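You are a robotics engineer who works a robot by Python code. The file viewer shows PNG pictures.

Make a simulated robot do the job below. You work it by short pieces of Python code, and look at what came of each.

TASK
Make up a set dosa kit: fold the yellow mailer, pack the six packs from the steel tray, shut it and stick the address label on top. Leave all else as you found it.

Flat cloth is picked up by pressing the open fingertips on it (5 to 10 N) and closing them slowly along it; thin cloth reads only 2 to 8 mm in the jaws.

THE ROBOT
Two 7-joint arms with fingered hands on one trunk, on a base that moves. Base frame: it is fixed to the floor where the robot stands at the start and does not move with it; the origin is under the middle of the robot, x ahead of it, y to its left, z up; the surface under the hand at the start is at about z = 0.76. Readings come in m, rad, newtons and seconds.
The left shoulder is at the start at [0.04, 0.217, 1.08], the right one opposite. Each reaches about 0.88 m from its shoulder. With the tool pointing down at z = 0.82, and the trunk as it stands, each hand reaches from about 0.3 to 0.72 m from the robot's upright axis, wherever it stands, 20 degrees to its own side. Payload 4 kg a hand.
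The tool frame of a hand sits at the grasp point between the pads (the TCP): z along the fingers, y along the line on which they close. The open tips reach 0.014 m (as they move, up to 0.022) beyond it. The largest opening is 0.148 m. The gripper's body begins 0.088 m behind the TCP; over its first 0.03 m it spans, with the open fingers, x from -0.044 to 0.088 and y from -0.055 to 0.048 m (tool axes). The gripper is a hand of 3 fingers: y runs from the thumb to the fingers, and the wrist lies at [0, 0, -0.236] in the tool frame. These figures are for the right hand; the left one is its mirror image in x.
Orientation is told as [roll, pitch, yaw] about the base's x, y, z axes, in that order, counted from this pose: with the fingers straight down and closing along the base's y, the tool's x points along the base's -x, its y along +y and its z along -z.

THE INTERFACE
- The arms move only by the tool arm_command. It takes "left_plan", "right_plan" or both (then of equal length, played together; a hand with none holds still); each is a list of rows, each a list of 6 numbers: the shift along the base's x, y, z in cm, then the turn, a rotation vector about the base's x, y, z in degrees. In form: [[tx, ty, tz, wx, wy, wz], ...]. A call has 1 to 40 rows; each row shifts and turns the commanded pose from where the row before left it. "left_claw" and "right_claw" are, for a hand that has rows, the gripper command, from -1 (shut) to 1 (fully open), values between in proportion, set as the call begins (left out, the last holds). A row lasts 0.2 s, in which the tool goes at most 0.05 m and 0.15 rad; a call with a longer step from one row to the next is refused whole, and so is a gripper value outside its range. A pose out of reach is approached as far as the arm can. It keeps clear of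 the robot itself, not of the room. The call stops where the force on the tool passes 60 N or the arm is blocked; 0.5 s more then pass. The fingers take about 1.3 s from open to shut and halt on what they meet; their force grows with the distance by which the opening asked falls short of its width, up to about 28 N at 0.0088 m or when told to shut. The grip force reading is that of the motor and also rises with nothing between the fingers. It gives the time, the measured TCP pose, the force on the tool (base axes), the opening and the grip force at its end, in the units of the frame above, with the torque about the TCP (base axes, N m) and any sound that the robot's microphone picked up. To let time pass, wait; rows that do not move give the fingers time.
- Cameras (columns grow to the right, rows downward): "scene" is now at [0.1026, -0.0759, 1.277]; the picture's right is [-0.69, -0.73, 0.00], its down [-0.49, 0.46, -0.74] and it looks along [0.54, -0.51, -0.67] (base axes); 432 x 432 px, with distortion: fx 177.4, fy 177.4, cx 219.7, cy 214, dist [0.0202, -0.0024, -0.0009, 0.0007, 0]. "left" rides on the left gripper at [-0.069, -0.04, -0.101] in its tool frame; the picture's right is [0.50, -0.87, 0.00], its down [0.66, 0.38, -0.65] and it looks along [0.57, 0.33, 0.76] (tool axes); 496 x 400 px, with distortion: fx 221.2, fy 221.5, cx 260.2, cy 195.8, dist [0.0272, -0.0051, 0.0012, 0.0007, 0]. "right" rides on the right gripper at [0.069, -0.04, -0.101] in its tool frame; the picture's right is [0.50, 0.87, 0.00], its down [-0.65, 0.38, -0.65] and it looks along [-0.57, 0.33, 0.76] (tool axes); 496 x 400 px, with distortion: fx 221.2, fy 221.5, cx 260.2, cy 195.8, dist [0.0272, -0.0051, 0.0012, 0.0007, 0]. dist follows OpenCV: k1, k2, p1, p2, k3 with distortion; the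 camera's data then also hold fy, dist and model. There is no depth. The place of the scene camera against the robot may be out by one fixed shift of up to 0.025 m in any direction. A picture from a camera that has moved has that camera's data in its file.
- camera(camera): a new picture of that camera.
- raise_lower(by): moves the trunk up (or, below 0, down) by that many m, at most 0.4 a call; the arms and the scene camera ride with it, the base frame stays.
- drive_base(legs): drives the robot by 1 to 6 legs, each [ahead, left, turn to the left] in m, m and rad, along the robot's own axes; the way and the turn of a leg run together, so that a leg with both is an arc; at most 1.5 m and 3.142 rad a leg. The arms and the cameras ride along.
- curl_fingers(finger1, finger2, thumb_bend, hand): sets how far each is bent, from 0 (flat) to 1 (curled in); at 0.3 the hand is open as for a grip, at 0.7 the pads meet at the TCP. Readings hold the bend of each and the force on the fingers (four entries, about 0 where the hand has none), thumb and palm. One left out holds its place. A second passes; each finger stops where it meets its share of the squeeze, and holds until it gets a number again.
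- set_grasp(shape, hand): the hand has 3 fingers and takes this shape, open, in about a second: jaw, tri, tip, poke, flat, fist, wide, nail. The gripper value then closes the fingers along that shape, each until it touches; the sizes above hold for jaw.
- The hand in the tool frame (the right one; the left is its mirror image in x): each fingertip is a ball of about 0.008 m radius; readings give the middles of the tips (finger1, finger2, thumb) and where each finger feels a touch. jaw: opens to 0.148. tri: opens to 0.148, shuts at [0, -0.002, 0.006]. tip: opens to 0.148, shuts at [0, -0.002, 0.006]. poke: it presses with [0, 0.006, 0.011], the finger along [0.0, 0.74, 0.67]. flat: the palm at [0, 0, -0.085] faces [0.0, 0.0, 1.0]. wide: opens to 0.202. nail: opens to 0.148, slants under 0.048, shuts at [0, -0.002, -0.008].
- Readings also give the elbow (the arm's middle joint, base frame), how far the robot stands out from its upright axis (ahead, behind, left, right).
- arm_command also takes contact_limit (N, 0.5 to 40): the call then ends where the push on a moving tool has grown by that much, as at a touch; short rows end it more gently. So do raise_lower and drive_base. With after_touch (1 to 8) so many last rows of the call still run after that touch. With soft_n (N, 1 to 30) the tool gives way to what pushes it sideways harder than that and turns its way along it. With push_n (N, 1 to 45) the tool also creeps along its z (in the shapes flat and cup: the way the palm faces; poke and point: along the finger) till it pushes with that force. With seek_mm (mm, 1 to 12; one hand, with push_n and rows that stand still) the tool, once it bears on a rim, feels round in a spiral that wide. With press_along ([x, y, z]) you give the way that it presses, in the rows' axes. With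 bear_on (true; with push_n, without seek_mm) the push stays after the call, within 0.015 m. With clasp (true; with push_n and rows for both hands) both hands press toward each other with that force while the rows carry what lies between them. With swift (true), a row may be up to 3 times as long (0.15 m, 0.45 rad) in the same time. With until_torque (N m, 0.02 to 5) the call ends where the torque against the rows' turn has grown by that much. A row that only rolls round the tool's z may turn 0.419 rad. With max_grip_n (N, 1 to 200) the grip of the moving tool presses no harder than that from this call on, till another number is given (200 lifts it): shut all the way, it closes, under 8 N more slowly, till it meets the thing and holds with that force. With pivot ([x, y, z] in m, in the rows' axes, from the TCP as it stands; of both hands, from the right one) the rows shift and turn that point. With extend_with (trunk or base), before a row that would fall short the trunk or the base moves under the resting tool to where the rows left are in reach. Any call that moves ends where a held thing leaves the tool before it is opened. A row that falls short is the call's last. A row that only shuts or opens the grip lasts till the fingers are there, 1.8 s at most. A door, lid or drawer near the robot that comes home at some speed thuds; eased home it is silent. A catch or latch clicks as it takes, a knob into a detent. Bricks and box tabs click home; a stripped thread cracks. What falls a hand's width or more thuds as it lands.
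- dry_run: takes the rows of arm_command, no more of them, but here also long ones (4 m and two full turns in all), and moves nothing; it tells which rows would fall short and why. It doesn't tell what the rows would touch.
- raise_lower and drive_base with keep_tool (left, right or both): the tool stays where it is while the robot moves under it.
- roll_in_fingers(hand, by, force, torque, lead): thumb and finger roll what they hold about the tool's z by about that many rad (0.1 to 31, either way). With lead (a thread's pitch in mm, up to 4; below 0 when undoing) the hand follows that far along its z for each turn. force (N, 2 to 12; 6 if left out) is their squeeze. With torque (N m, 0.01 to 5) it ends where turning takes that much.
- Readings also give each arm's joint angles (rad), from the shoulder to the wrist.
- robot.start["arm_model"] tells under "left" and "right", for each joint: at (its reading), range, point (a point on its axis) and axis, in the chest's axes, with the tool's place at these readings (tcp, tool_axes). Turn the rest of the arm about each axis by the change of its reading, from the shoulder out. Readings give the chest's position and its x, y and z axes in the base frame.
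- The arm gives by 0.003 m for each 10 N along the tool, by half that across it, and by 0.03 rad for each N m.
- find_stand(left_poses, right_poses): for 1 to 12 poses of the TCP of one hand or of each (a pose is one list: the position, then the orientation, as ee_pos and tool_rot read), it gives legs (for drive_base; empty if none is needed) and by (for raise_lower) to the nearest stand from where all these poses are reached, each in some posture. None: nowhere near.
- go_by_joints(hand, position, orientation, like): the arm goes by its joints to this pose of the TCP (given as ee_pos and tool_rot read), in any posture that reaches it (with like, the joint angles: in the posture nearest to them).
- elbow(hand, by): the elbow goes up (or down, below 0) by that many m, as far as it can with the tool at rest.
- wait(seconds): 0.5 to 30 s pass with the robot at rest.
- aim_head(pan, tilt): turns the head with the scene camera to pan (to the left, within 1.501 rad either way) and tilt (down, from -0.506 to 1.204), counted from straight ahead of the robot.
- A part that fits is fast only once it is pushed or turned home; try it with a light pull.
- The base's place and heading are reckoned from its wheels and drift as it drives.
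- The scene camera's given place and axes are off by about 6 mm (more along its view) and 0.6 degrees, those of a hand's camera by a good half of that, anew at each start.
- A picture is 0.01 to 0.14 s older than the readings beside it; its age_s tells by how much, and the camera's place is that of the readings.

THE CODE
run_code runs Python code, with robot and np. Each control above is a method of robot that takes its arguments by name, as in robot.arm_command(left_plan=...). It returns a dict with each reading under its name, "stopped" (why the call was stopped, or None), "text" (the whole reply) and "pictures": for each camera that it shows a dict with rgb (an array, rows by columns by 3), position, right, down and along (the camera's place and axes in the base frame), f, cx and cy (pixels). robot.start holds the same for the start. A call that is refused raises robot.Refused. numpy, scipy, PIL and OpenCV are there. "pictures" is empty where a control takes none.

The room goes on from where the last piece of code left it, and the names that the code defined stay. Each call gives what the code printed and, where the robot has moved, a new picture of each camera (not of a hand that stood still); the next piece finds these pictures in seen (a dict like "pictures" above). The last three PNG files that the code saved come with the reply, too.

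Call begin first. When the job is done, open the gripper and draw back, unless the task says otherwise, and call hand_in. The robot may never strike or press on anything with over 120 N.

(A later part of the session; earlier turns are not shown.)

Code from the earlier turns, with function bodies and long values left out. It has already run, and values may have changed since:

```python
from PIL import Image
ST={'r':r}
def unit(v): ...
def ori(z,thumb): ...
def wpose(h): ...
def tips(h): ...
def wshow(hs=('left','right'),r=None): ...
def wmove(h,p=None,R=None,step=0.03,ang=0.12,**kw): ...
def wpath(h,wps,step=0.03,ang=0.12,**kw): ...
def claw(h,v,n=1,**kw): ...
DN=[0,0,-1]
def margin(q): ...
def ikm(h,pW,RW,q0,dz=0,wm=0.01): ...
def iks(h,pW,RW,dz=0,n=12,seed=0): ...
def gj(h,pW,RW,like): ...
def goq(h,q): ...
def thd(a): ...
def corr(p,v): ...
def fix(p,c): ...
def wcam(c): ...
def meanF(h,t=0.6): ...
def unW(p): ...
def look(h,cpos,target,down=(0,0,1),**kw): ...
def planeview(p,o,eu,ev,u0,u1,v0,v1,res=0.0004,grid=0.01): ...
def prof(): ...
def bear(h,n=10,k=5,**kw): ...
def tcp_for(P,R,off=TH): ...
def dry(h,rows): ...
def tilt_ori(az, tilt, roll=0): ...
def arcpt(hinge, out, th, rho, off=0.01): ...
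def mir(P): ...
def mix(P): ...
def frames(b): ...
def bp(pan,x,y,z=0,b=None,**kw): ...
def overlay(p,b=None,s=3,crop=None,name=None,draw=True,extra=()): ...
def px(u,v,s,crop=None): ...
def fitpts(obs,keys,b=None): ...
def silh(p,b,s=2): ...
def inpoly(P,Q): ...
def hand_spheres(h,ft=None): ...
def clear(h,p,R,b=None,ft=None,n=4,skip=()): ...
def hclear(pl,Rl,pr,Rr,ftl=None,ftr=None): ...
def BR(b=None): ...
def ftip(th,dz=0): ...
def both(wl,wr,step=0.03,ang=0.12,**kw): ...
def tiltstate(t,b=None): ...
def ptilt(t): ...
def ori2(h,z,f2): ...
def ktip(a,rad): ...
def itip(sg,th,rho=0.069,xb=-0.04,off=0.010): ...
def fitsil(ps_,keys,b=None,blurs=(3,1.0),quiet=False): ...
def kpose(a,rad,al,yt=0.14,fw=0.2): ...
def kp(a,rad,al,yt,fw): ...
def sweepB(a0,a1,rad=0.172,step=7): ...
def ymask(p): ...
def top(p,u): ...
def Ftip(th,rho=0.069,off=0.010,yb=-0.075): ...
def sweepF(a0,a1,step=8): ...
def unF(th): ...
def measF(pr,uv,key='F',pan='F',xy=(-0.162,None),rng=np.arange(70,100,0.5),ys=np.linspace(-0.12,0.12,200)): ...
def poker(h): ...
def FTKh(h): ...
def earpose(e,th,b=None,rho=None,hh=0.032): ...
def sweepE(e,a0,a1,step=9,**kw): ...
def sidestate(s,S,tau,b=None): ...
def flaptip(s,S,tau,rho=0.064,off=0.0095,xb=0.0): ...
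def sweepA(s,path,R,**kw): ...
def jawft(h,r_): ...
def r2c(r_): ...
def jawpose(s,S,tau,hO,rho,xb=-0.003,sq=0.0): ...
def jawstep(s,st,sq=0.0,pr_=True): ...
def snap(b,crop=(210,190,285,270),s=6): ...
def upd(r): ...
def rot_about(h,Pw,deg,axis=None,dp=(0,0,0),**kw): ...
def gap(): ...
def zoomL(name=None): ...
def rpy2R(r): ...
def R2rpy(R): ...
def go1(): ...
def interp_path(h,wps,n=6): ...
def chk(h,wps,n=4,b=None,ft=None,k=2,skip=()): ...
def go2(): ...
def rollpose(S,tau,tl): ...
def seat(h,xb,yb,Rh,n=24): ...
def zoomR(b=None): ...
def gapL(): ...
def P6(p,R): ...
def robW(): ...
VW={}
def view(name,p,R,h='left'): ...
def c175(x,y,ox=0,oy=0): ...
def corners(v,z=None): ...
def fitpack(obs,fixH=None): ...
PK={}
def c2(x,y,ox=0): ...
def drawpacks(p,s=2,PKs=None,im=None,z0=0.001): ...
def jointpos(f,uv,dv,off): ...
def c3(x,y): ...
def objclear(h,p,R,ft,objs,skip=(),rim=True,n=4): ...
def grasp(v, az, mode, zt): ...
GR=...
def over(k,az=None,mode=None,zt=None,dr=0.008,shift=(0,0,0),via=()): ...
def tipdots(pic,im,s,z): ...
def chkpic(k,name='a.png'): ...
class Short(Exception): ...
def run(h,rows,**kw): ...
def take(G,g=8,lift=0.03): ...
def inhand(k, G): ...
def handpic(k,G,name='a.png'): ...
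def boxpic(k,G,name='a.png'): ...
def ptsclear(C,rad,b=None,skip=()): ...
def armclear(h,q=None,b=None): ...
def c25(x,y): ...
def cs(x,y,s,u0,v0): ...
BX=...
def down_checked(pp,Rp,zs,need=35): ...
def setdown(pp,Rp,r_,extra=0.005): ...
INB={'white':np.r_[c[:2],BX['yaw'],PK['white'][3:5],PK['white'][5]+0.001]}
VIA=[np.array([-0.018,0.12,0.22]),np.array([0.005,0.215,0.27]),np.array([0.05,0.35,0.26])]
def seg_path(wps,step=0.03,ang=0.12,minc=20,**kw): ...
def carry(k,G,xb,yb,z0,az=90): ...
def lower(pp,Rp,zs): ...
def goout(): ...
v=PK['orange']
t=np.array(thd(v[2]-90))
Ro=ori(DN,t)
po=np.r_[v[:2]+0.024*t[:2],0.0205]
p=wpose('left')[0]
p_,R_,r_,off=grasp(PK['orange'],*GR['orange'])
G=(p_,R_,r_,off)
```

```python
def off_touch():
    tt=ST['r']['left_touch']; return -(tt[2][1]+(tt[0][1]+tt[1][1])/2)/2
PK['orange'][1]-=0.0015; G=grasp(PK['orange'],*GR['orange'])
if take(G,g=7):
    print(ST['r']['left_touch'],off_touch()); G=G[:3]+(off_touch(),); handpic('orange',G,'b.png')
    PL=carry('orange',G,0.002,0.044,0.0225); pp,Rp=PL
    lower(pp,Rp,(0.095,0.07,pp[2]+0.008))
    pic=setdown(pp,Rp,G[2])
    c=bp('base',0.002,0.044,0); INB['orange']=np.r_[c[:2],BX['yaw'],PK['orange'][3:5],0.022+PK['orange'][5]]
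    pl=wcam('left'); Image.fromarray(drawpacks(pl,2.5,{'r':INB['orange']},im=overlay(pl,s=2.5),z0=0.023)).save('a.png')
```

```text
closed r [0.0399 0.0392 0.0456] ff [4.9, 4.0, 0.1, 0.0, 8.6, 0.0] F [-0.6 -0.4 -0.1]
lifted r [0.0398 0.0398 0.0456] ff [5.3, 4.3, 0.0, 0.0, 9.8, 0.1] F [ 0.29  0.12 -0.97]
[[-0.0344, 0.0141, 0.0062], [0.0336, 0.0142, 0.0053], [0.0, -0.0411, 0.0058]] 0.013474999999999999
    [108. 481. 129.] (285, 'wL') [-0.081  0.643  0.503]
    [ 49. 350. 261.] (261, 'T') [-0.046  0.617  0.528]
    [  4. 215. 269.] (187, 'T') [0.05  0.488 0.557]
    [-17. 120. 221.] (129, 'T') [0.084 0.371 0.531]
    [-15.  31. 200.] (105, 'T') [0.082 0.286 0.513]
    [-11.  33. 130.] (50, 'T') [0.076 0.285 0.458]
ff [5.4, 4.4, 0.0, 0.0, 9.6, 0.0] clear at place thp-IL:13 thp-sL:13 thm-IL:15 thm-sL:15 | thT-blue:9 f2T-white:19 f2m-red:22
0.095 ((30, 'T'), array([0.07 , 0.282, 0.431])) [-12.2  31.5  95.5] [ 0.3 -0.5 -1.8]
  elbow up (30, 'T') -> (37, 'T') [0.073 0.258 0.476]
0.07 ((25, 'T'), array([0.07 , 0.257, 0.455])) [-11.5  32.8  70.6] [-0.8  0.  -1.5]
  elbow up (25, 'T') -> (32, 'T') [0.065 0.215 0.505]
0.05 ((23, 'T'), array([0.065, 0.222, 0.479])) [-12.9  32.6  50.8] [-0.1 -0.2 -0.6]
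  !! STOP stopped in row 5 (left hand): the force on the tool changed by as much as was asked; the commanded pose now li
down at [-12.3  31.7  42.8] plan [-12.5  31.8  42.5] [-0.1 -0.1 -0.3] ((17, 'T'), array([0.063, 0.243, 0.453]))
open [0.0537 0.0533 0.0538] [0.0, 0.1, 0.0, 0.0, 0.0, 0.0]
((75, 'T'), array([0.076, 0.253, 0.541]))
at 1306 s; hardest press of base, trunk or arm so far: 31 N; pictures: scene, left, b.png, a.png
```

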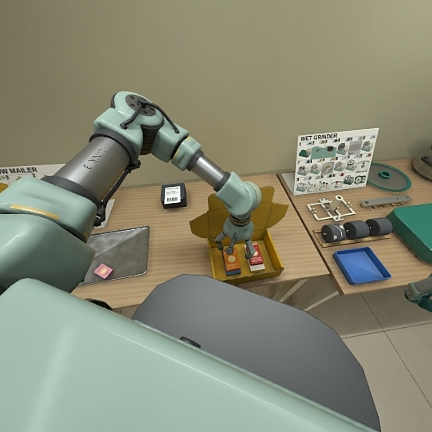

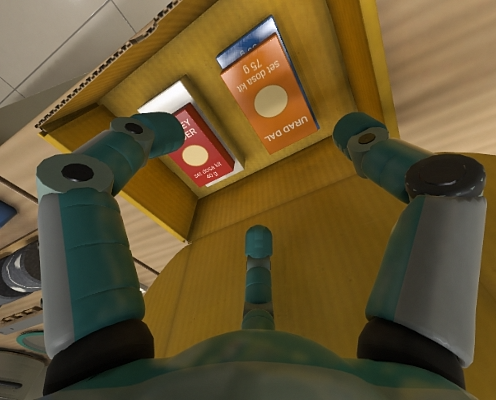

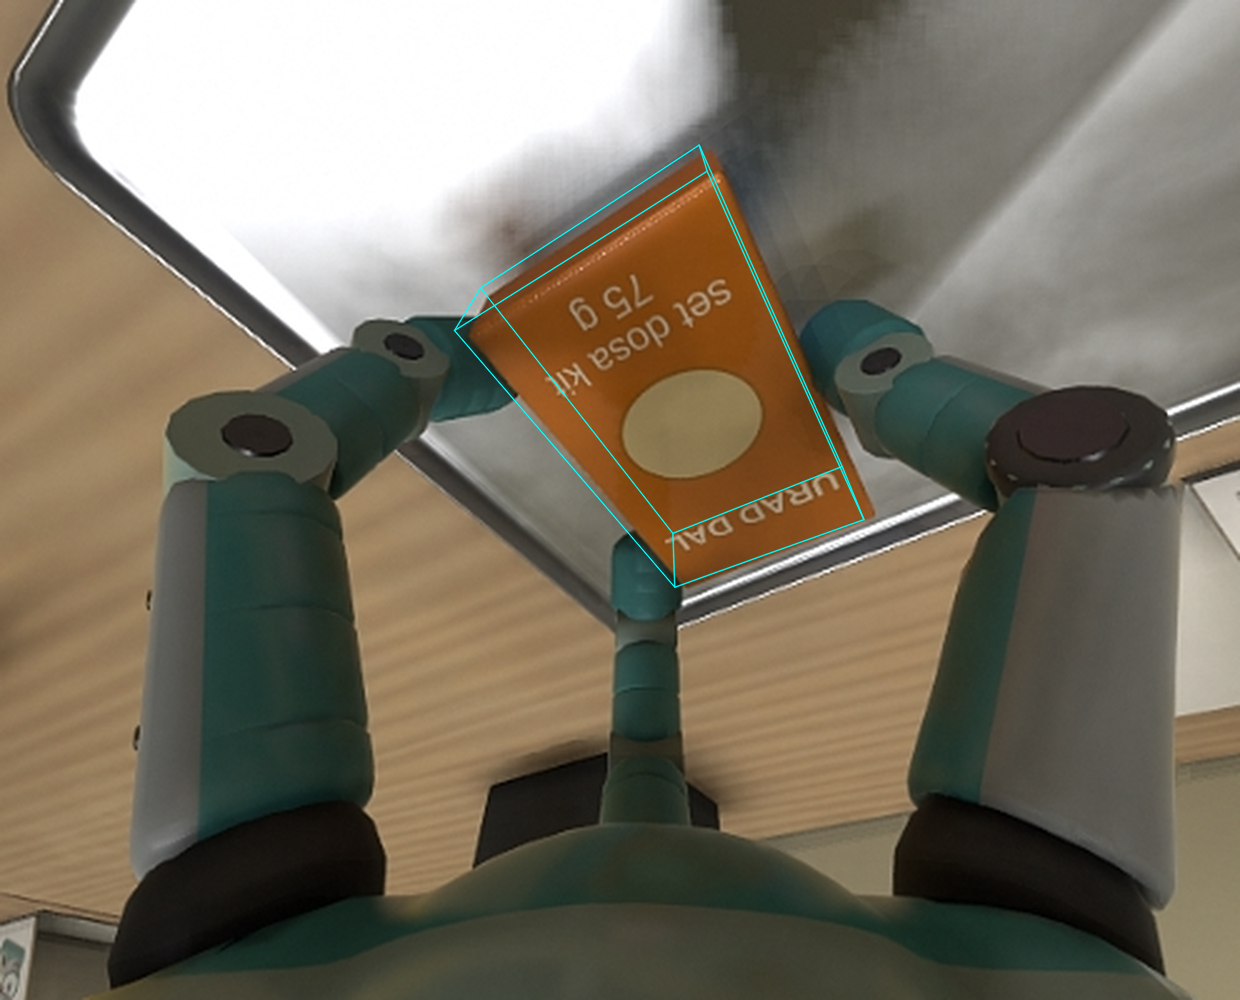

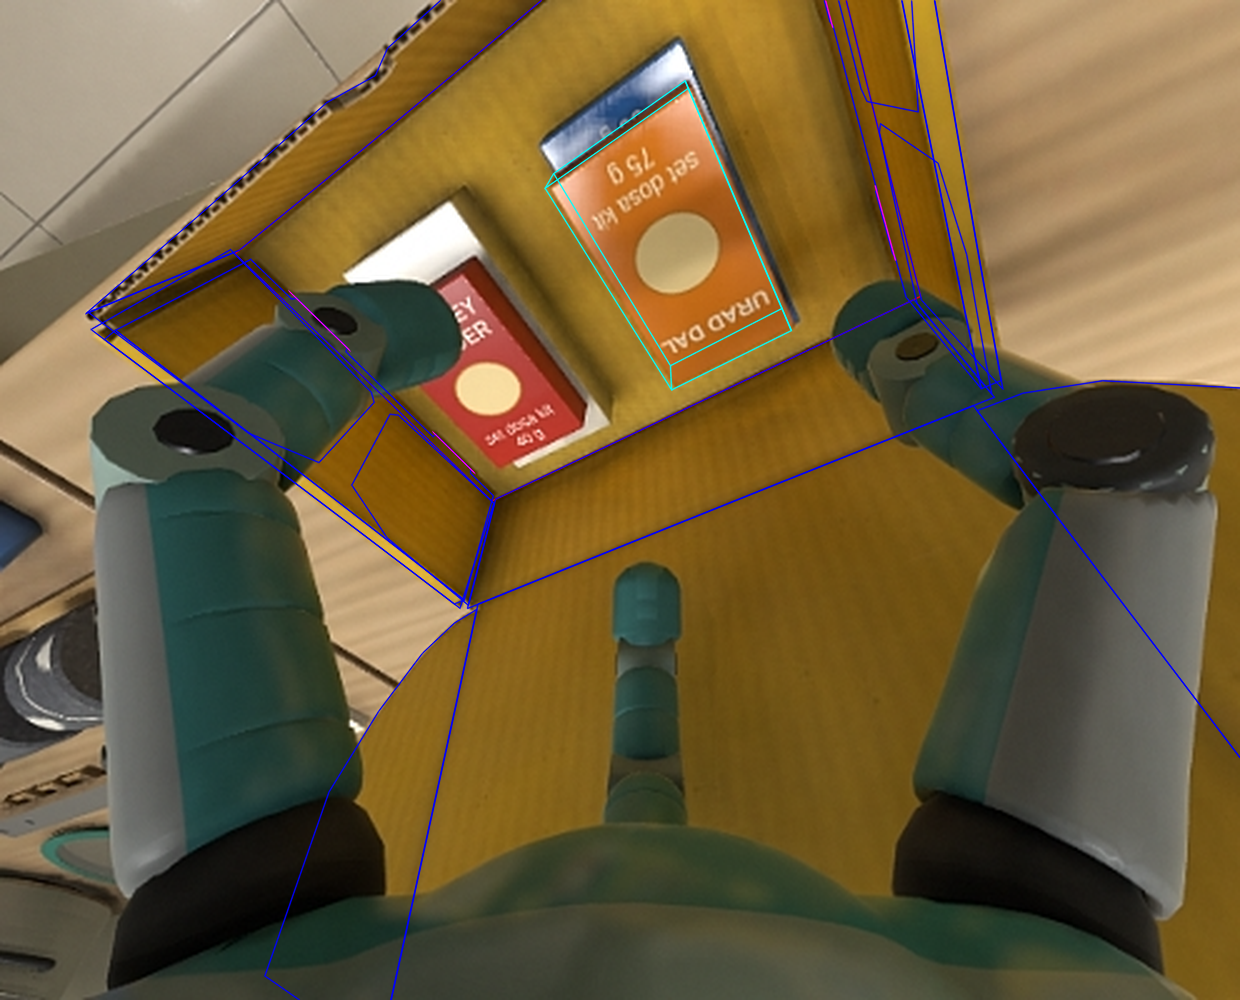

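```python
goout(); G=over('green',dr=0.007); chkpic('green'); wshow(('left',))
```

```text
[-11.  30. 199.] (107, 'T') [0.074 0.259 0.579]
    [-18. 122. 220.] (129, 'T') [0.08  0.344 0.6  ]
    [  5. 215. 272.] (188, 'T') [0.047 0.471 0.615]
    [ 49. 350. 258.] (258, 'T') [-0.045  0.614  0.545]
pose err [ 0.4 -0.9 21. ] r [0.039  0.0378 0.0384] 0.0318
left W [ 26.2 654.3  39.5] z [ 0.  0. -1.] th [0.99 0.13 0.  ] F [-0.4 -0.5 -0.4] w 0.0608 ff [0.0, 0.0, 0.0, 0.0, 0.0] q [2.47, 2.23, -2.55, 1.53, 1.56, -1.64, -2.44]
   left joints allow a turn about the tool's z of : [0.524, -5.411]
   hardest press of base, trunk or arm so far : 31 N
at 1318 s; hardest press of base, trunk or arm so far: 31 N; pictures: scene, left, a.png
```

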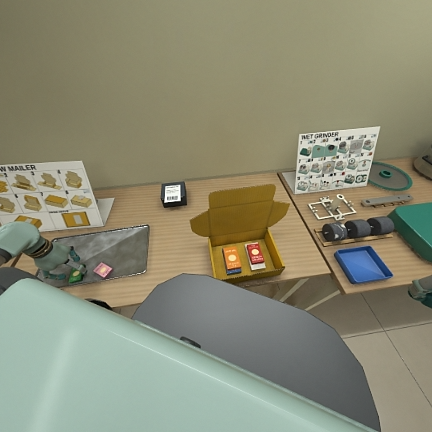

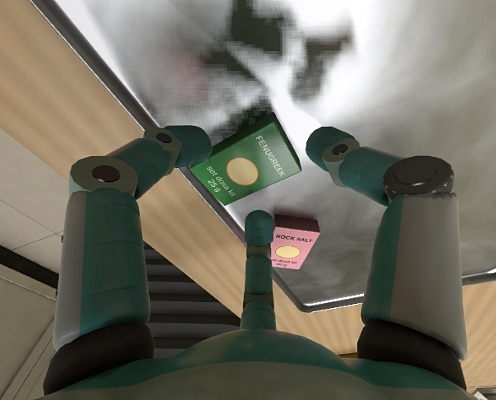

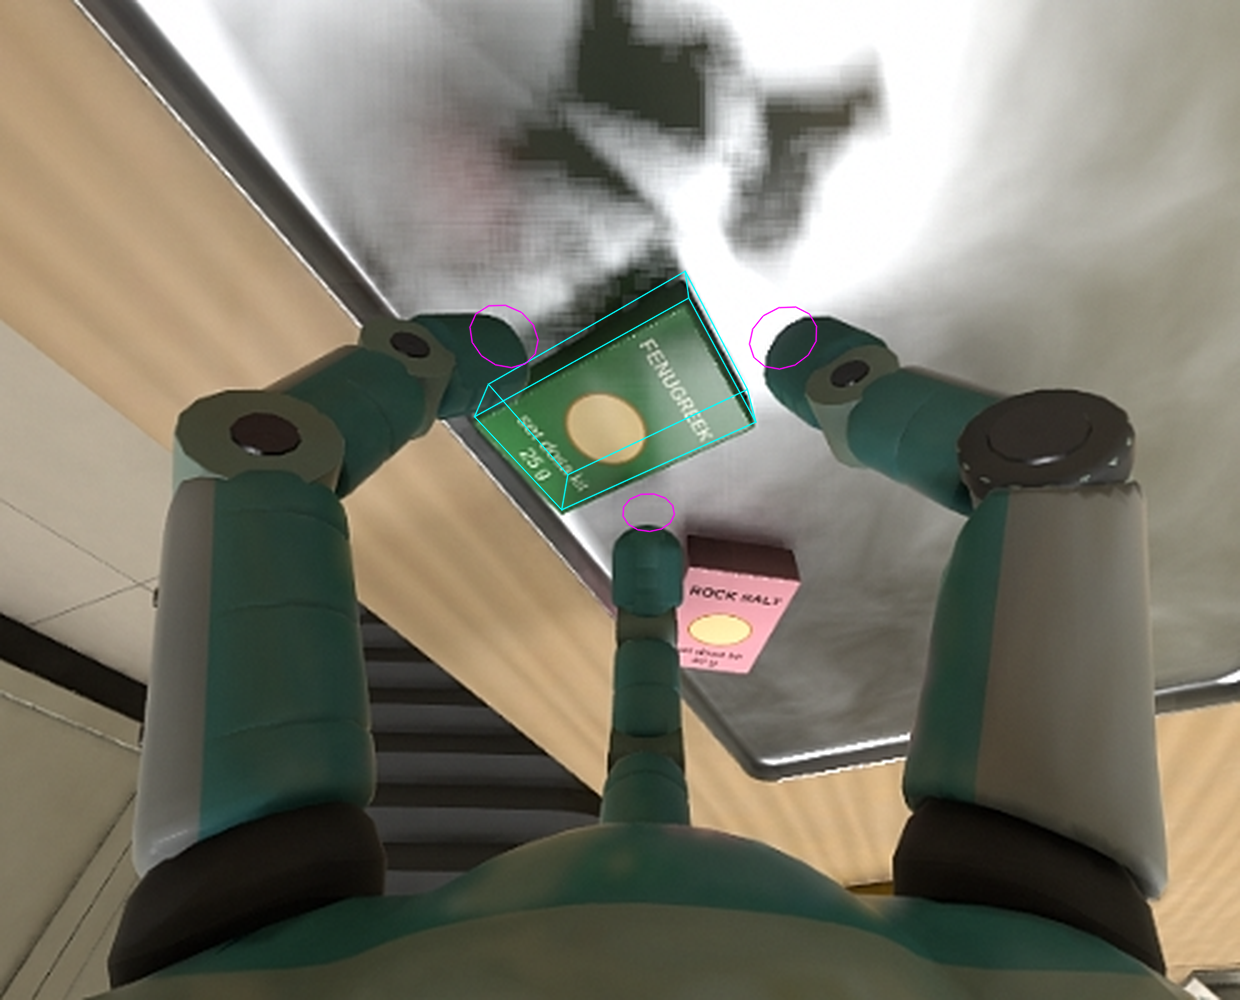

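```python
if take(G,g=6):
    print(ST['r']['left_touch']); handpic('green',G,'b.png')
    PL=carry('green',G,0.002,0.043,0.0445,az=180); pp,Rp=PL; boxpic('green',G); wshow(('left',))
```

```text
closed r [0.0287 0.0298 0.0282] ff [4.9, 4.9, 0.0, 0.1, 4.9, 0.0] F [-0.2  0.1  0.1]
lifted r [0.0287 0.0298 0.0282] ff [5.6, 5.3, 0.0, 0.0, 4.5, 0.1] F [-0.26 -0.03 -0.15]
[[-0.0196, 0.0142, 0.0065], [0.0193, 0.0147, 0.0052], [0.0003, -0.022, 0.0056]]
    [ 25. 654. 132.] (444, 'wL') [-0.253  0.675  0.386]
    [ 48. 349. 260.] (258, 'T') [-0.041  0.614  0.541]
    [  6. 215. 270.] (190, 'T') [0.047 0.483 0.59 ]
    [-19. 120. 219.] (130, 'T') [0.082 0.359 0.567]
    [-20.  44. 200.] (114, 'T') [0.08  0.28  0.552]
    [-22.  43. 130.] (61, 'T') [0.081 0.275 0.493]
ff [6.3, 5.9, 0.0, 0.1, 3.1, 0.1] clear at place thm-F:21 f2m-IL:23 f2m-sL:23 thp-F:23 | thT-orange:4 thT-blue:24 f1m-red:28 f1T-white:34
left W [-21.8  43.2 129.7] z [ 0.01 -0.   -1.  ] th [-1.   -0.03 -0.  ] F [ 0.5  0.4 -0.1] w 0.0434 ff [6.3, 5.9, 0.0, 0.1, 3.1] q [1.54, 0.38, -2.06, 1.97, 1.7, -1.33, 2.53]
   left_touch : [[-0.0192, 0.0149, 0.0054], [0.0205, 0.0164, 0.0056], [0.0002, -0.0207, 0.0048]]
   left joints allow a turn about the tool's z of : [5.585, -0.524]
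   hardest press of base, trunk or arm so far : 31 N
at 1338 s; hardest press of base, trunk or arm so far: 31 N; pictures: scene, left, b.png, a.png
```

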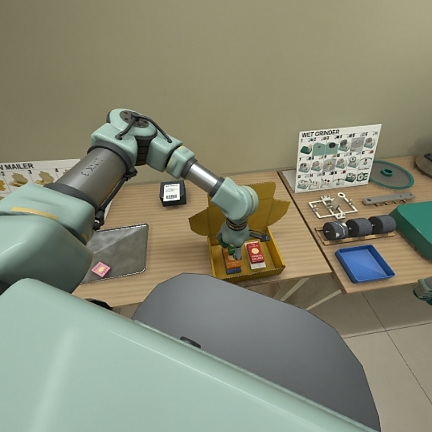

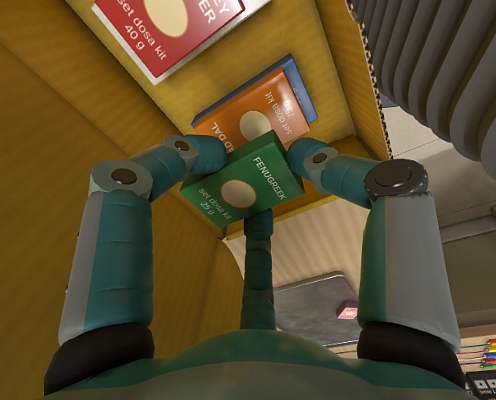

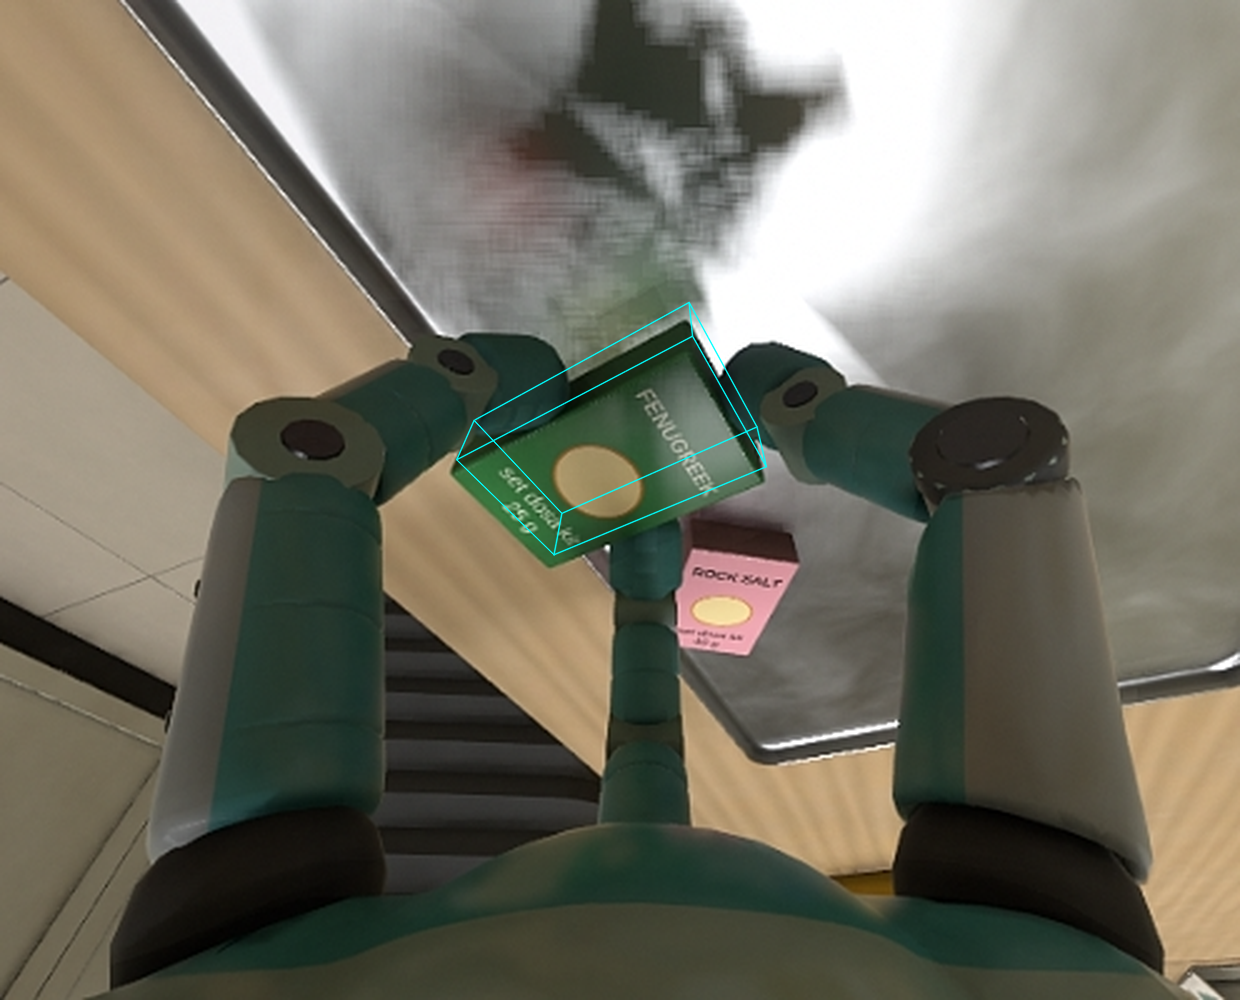

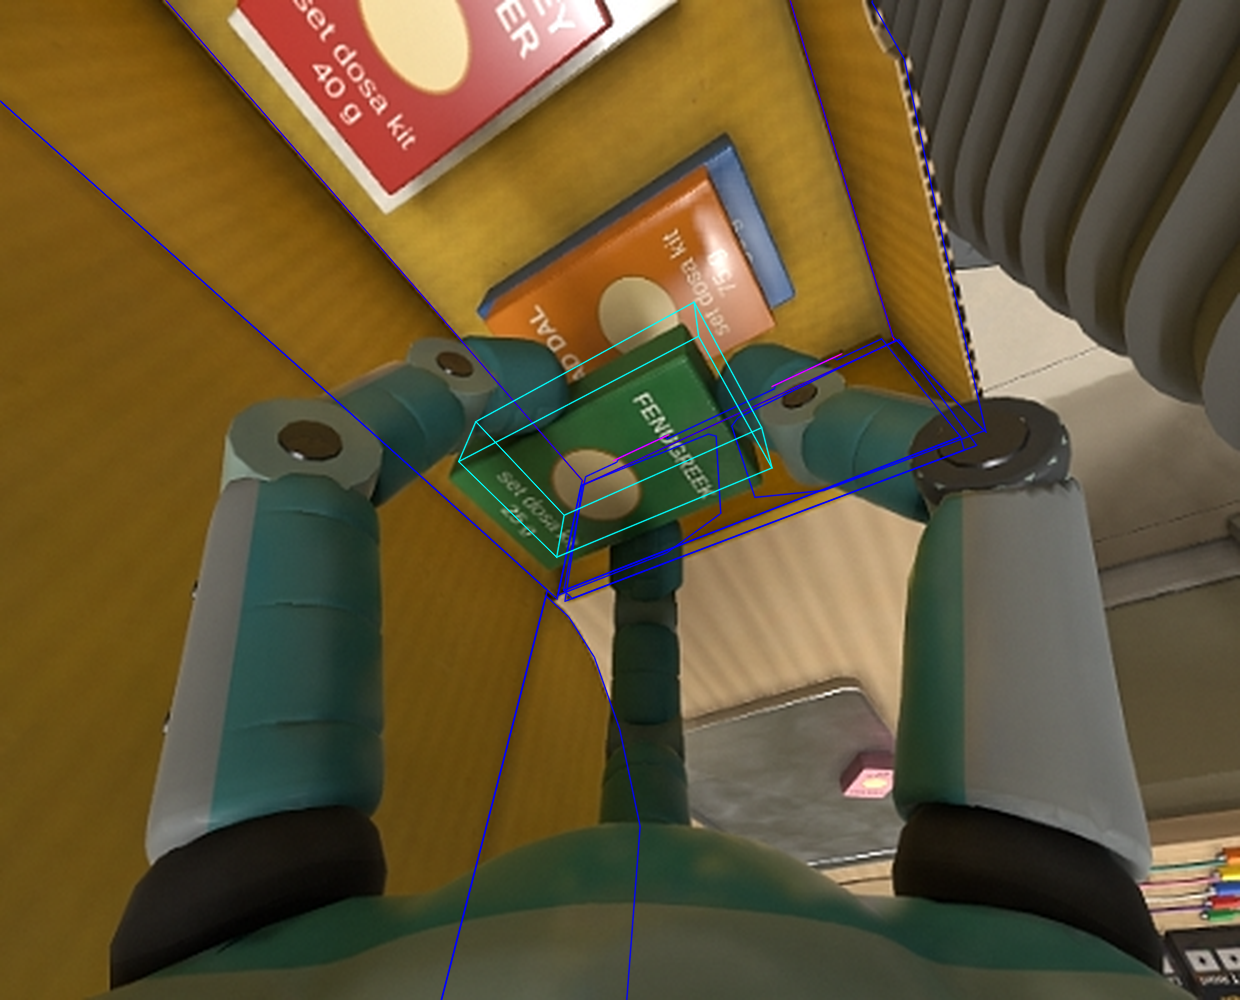

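```python
lower(pp,Rp,(0.095,pp[2]+0.008))
pic=setdown(pp,Rp,G[2],extra=0.004)
c=bp('base',0.004,0.044,0); INB['green']=np.r_[c[:2],BX['yaw'],PK['green'][3:5],0.0435+PK['green'][5]]
pl=wcam('left'); Image.fromarray(drawpacks(pl,2.5,{'r':INB['green']},im=overlay(pl,s=2.5),z0=0.0445)).save('b.png')
p=wpose('left')[0]; wmove('left',np.r_[p[:2],0.2],None)
goout()
# T-grip, thumb at the far end, side fingers a little nearer that end
GR['pink']=(PK['pink'][2],'T',0.0125)
for sh in (0,0.004,0.008):
    p_,R_,r_,off=grasp(PK['pink'],*GR['pink']); t=np.array(thd(PK['pink'][2])); print(sh,objclear('left',p_+sh*t,R_,jawft('left',r_+0.004),{'pink':PK['pink']}))
G=over('pink',dr=0.004,shift=0.006*t); chkpic('pink')
```

```text
0.095 ((38, 'T'), array([0.078, 0.274, 0.466])) [-20.4  44.1  95.4] [-0.1  0.4  0.4]
  elbow up (38, 'T') -> (47, 'T') [0.073 0.235 0.516]
0.07 ((33, 'T'), array([0.073, 0.24 , 0.487])) [-21.5  44.6  71.4] [0.4 0.2 0.2]
down at [-21.2  44.4  58.5] plan [-21.2  44.   62. ] [-0.   0.1  1.7] ((29, 'T'), array([0.072, 0.249, 0.467]))
open [0.038  0.0375 0.0382] [0.0, 0.0, 0.0, 0.0, 0.0, 0.0]
((80, 'T'), array([0.076, 0.261, 0.544]))
    [-20.  46. 200.] (114, 'T') [0.08  0.284 0.548]
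    [-18. 121. 219.] (129, 'T') [0.082 0.362 0.563]
    [  4. 216. 272.] (191, 'T') [0.047 0.484 0.589]
    [ 52. 349. 260.] (257, 'T') [-0.042  0.611  0.544]
0 f1T-rim:-6 f1T-pink:3
0.004 f1T-rim:-4 f2T-pink:3
0.008 f1m-rim:-2 f2T-pink:3
pose err [-1.  -0.1 19.4] r [0.0366 0.0363 0.0358] 0.0316
at 1366 s; hardest press of base, trunk or arm so far: 31 N; pictures: scene, left, b.png, a.png
```

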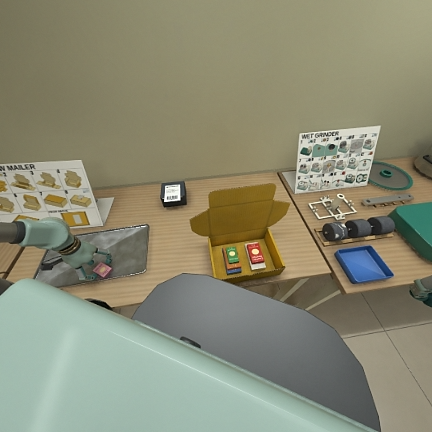

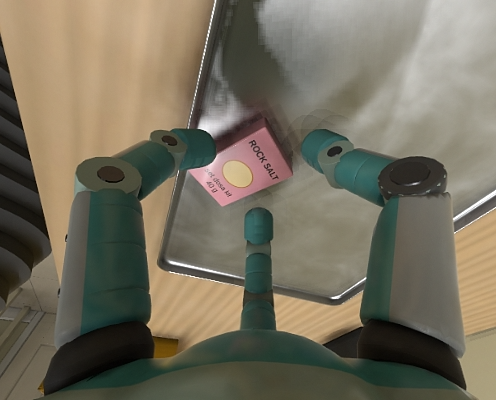

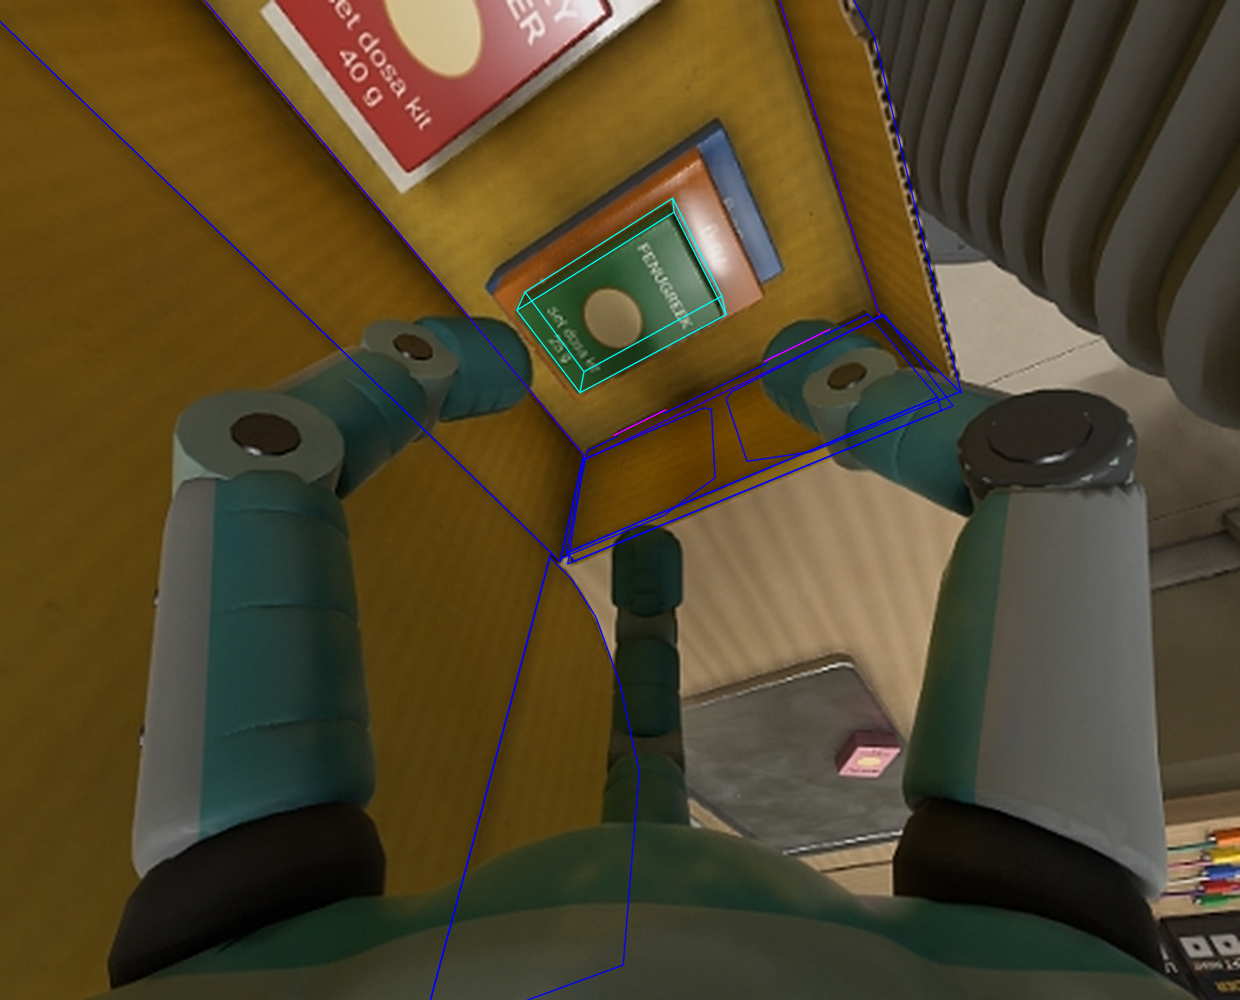

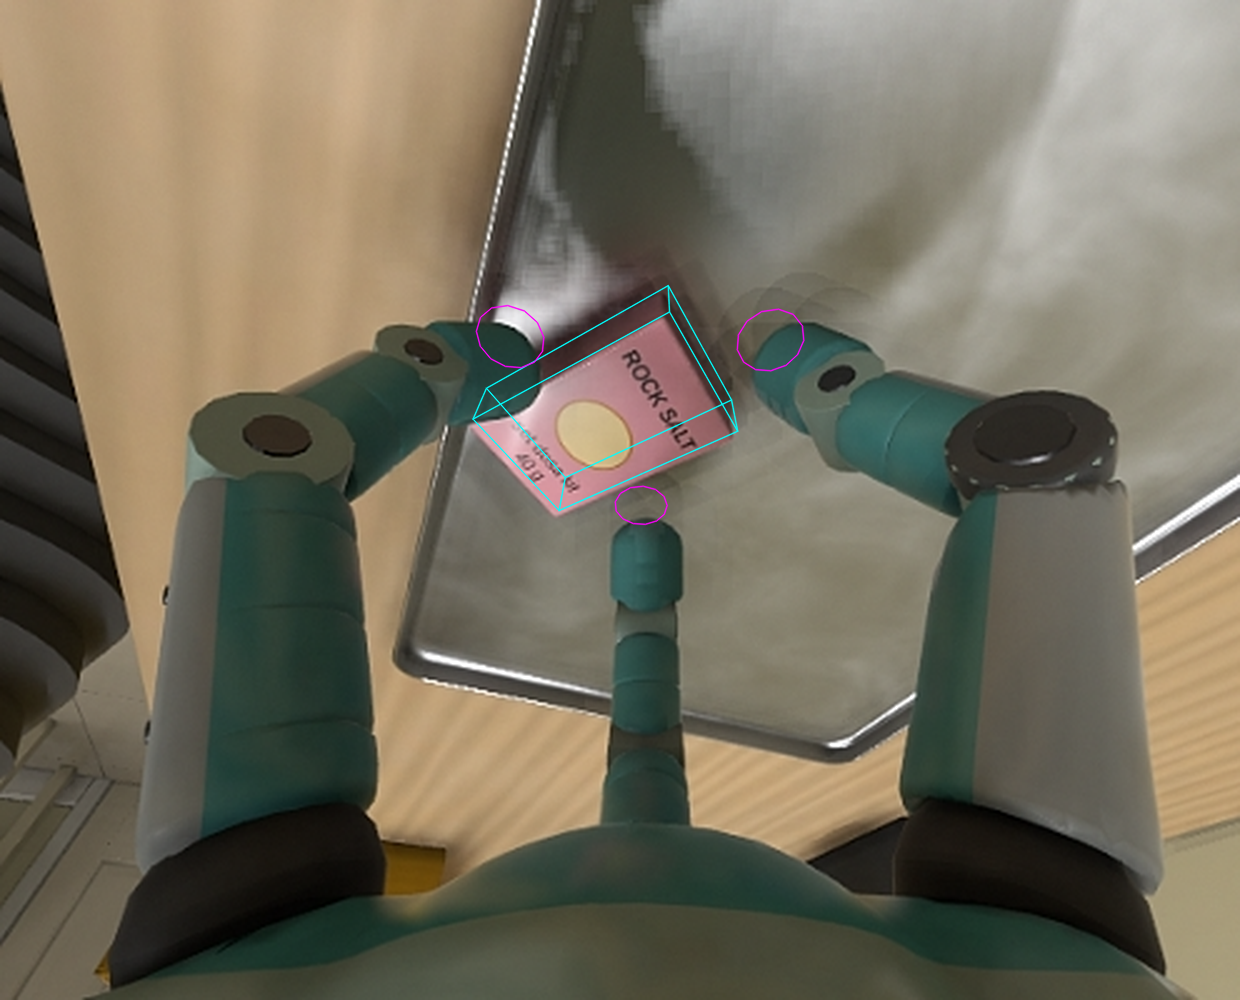

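```python
t=np.array(thd(PK['pink'][2])); n_=np.array(thd(PK['pink'][2]-90))
pn=G[0]+0.005*t+0.001*n_+[0,0,0.0005]; G=(pn,G[1],G[2],G[3]-0.011)
print(objclear('left',pn,G[1],jawft('left',0.0355),{'pink':PK['pink']}))
wmove('left',np.r_[pn[:2],0.036],G[1])
ok=take(G,g=6); print(ok,ST['r'].get('left_touch')); handpic('pink',G,'b.png')
```

```text
f1m-rim:0 f1T-pink:2
closed r [0.0306 0.0284 0.0153] ff [4.5, 4.4, 0.1, 0.0, 2.9, 0.1] F [-0.3  0.1 -0.3]
lifted r [0.0298 0.0298 0.0153] ff [5.0, 5.3, 0.1, 0.0, 2.5, 0.0] F [ 0.09  0.04 -0.35]
True [[-0.0194, 0.0147, 0.0041], [0.0193, 0.0132, 0.006], [0.0, -0.0096, 0.0048]]
at 1373 s; hardest press of base, trunk or arm so far: 31 N; pictures: scene, left, b.png
```

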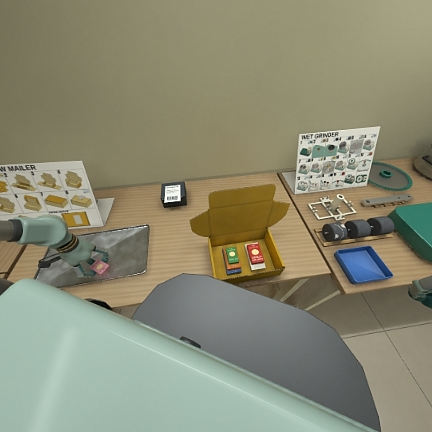

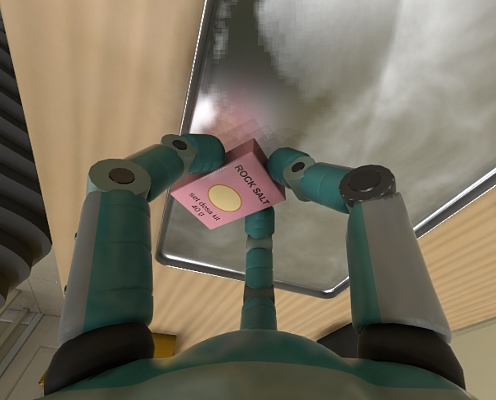

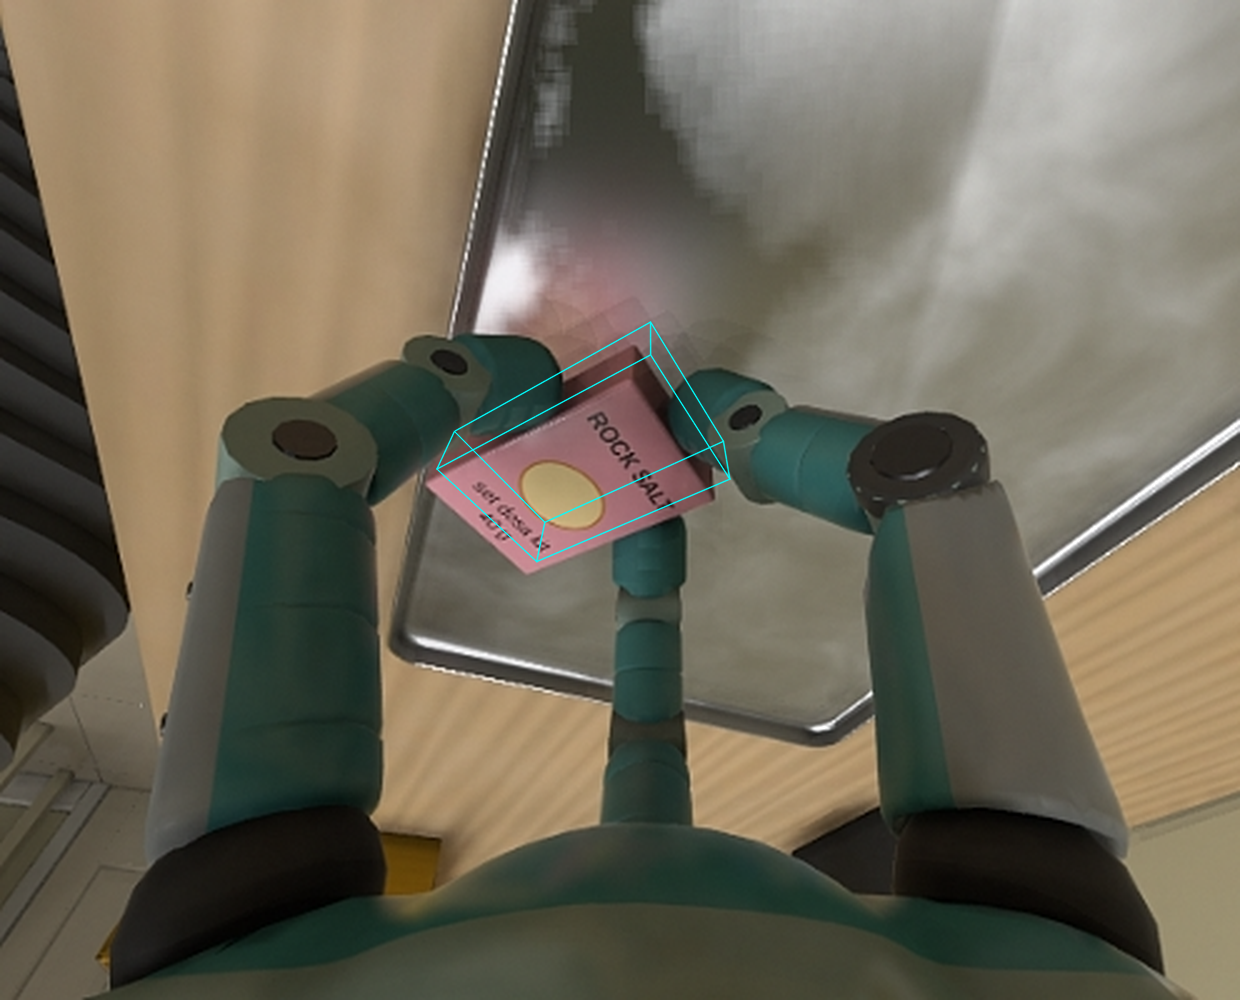

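```python
G=G[:3]+(-0.0215,)
PL=carry('pink',G,0.003,-0.051,0.049,az=178); pp,Rp=PL
lower(pp,Rp,(0.1,pp[2]+0.008))
pic=setdown(pp,Rp,G[2],extra=0.004)
c=bp('base',0.003,-0.051,0); INB['pink']=np.r_[c[:2],BX['yaw']-2,PK['pink'][3:5],0.049+PK['pink'][5]]
p=wpose('left')[0]; wmove('left',np.r_[p[:2],0.2],None)
wmove('left',np.array([-0.06,-0.01,0.19]),ori(DN,thd(120)),left_claw=1,max_grip_n=200); upd(robot.wait(seconds=0.5))
pl=wcam('left'); Image.fromarray(drawpacks(pl,2.5,{k:INB[k] for k in ('pink','green')},im=overlay(pl,s=2.5),z0=0.047)).save('a.png'); print(armclear('left'))
```

```text
[ 26. 572. 131.] (366, 'wL') [-0.181  0.69   0.518]
    [ 53. 348. 261.] (258, 'T') [-0.043  0.615  0.52 ]
    [  5. 217. 270.] (189, 'T') [0.05  0.497 0.525]
    [-18. 121. 221.] (128, 'T') [0.082 0.383 0.494]
    [-30. -49. 200.] (85, 'T') [0.061 0.215 0.475]
    [-30. -51. 128.] (30, 'T') [0.048 0.214 0.42 ]
ff [5.5, 5.8, 0.0, 0.0, 1.6, 0.0] clear at place thm-F:12 f1m-IR:17 f1m-sR:17 thp-F:21 | f1T-red:5 thT-white:24 f2T-orange:30 f2m-green:30
  elbow up (30, 'T') -> (79, 'T') [0.037 0.151 0.551]
0.1 ((65, 'T'), array([0.041, 0.158, 0.515])) [-27.6 -50.  102. ] [ 0.7  0.5 -1.1]
0.075 ((52, 'T'), array([0.041, 0.163, 0.483])) [-32.3 -48.3  73.7] [-0.3  0.1 -0.8]
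down at [-31.6 -49.1  63.2] plan [-30.3 -49.6  67. ] [ 0.1  0.1 -0.4] ((47, 'T'), array([0.039, 0.161, 0.473]))
open [0.0377 0.0378 0.037 ] [0.0, 0.0, 0.0, 0.0, 0.0, 0.0]
((93, 'T'), array([0.046, 0.172, 0.543]))
((130, 'T'), array([0.062, 0.211, 0.549]))
at 1403 s; hardest press of base, trunk or arm so far: 31 N; pictures: scene, left, a.png
```

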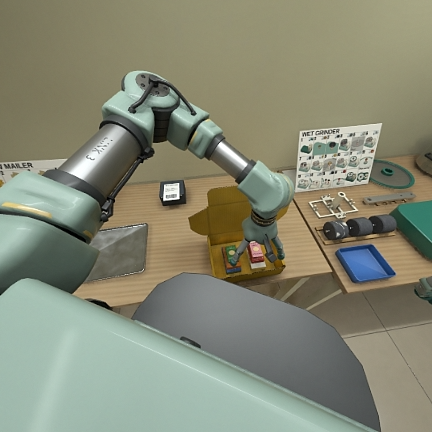

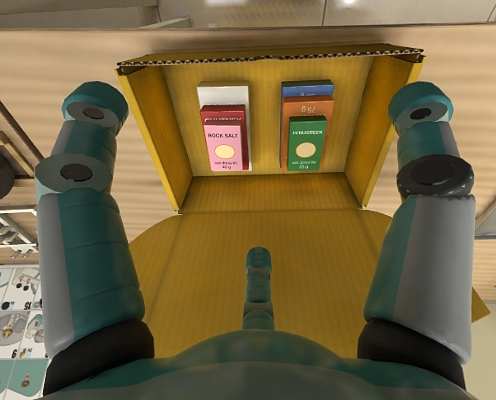

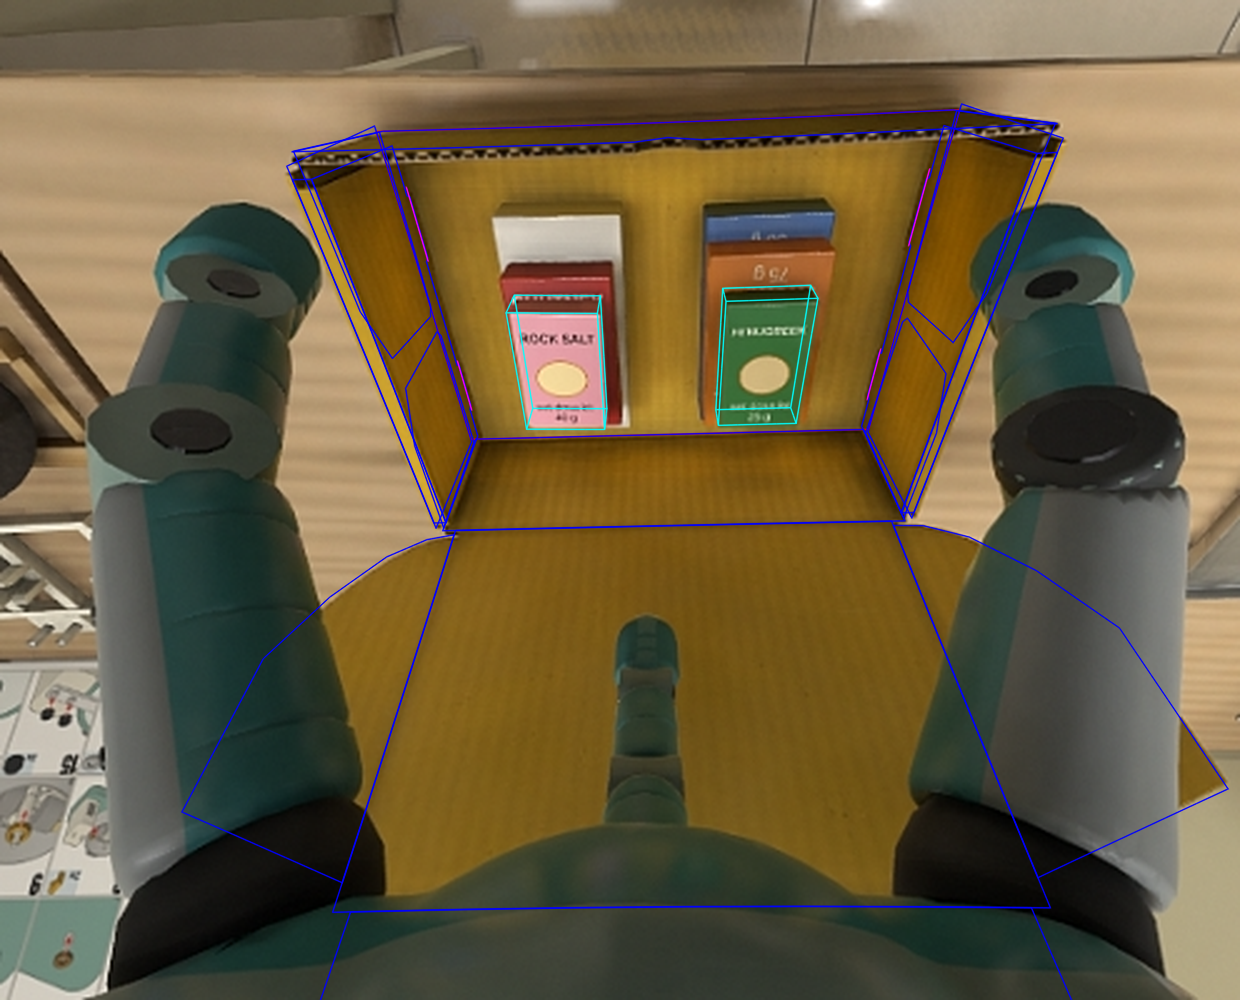

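```python
seg_path([(VIA[0]+[-0.02,0,0],ori(DN,thd(110))),(VIA[1]+[0,0,0.01],None),(VIA[2],None)])
view('d1',(0.23,0.30,0.16),ori(DN,thd(120))); print(armclear('left'))
view('d2',(0.27,0.33,0.14),ori(np.array([0.25,-0.1,-1]),thd(60))); print(armclear('left'))
wshow(('left',))
overlay(VW['d1'],s=3,name='a.png',draw=False); overlay(VW['d2'],s=3,name='b.png',draw=False)
```

```text
[-39. 120. 219.] (141, 'T') [0.08  0.346 0.573]
    [  6. 216. 280.] (199, 'T') [0.042 0.484 0.604]
    [ 51. 350. 259.] (259, 'T') [-0.044  0.615  0.541]
((203, 'T'), array([0.054, 0.486, 0.516]))
((220, 'wL'), array([0.029, 0.529, 0.494]))
left W [269.  331.5 138.7] z [ 0.24 -0.1  -0.97] th [0.49 0.87 0.03] F [-0.4 -1.  -0.1] w 0.1475 ff [0.0, 0.0, 0.0, 0.1, 0.0] q [1.5, 1.1, -1.97, 1.5, 1.68, -1.03, -0.84]
   left joints allow a turn about the tool's z of : [2.094, -3.84]
   hardest press of base, trunk or arm so far : 31 N
at 1412 s; hardest press of base, trunk or arm so far: 31 N; pictures: scene, left, a.png, b.png
```

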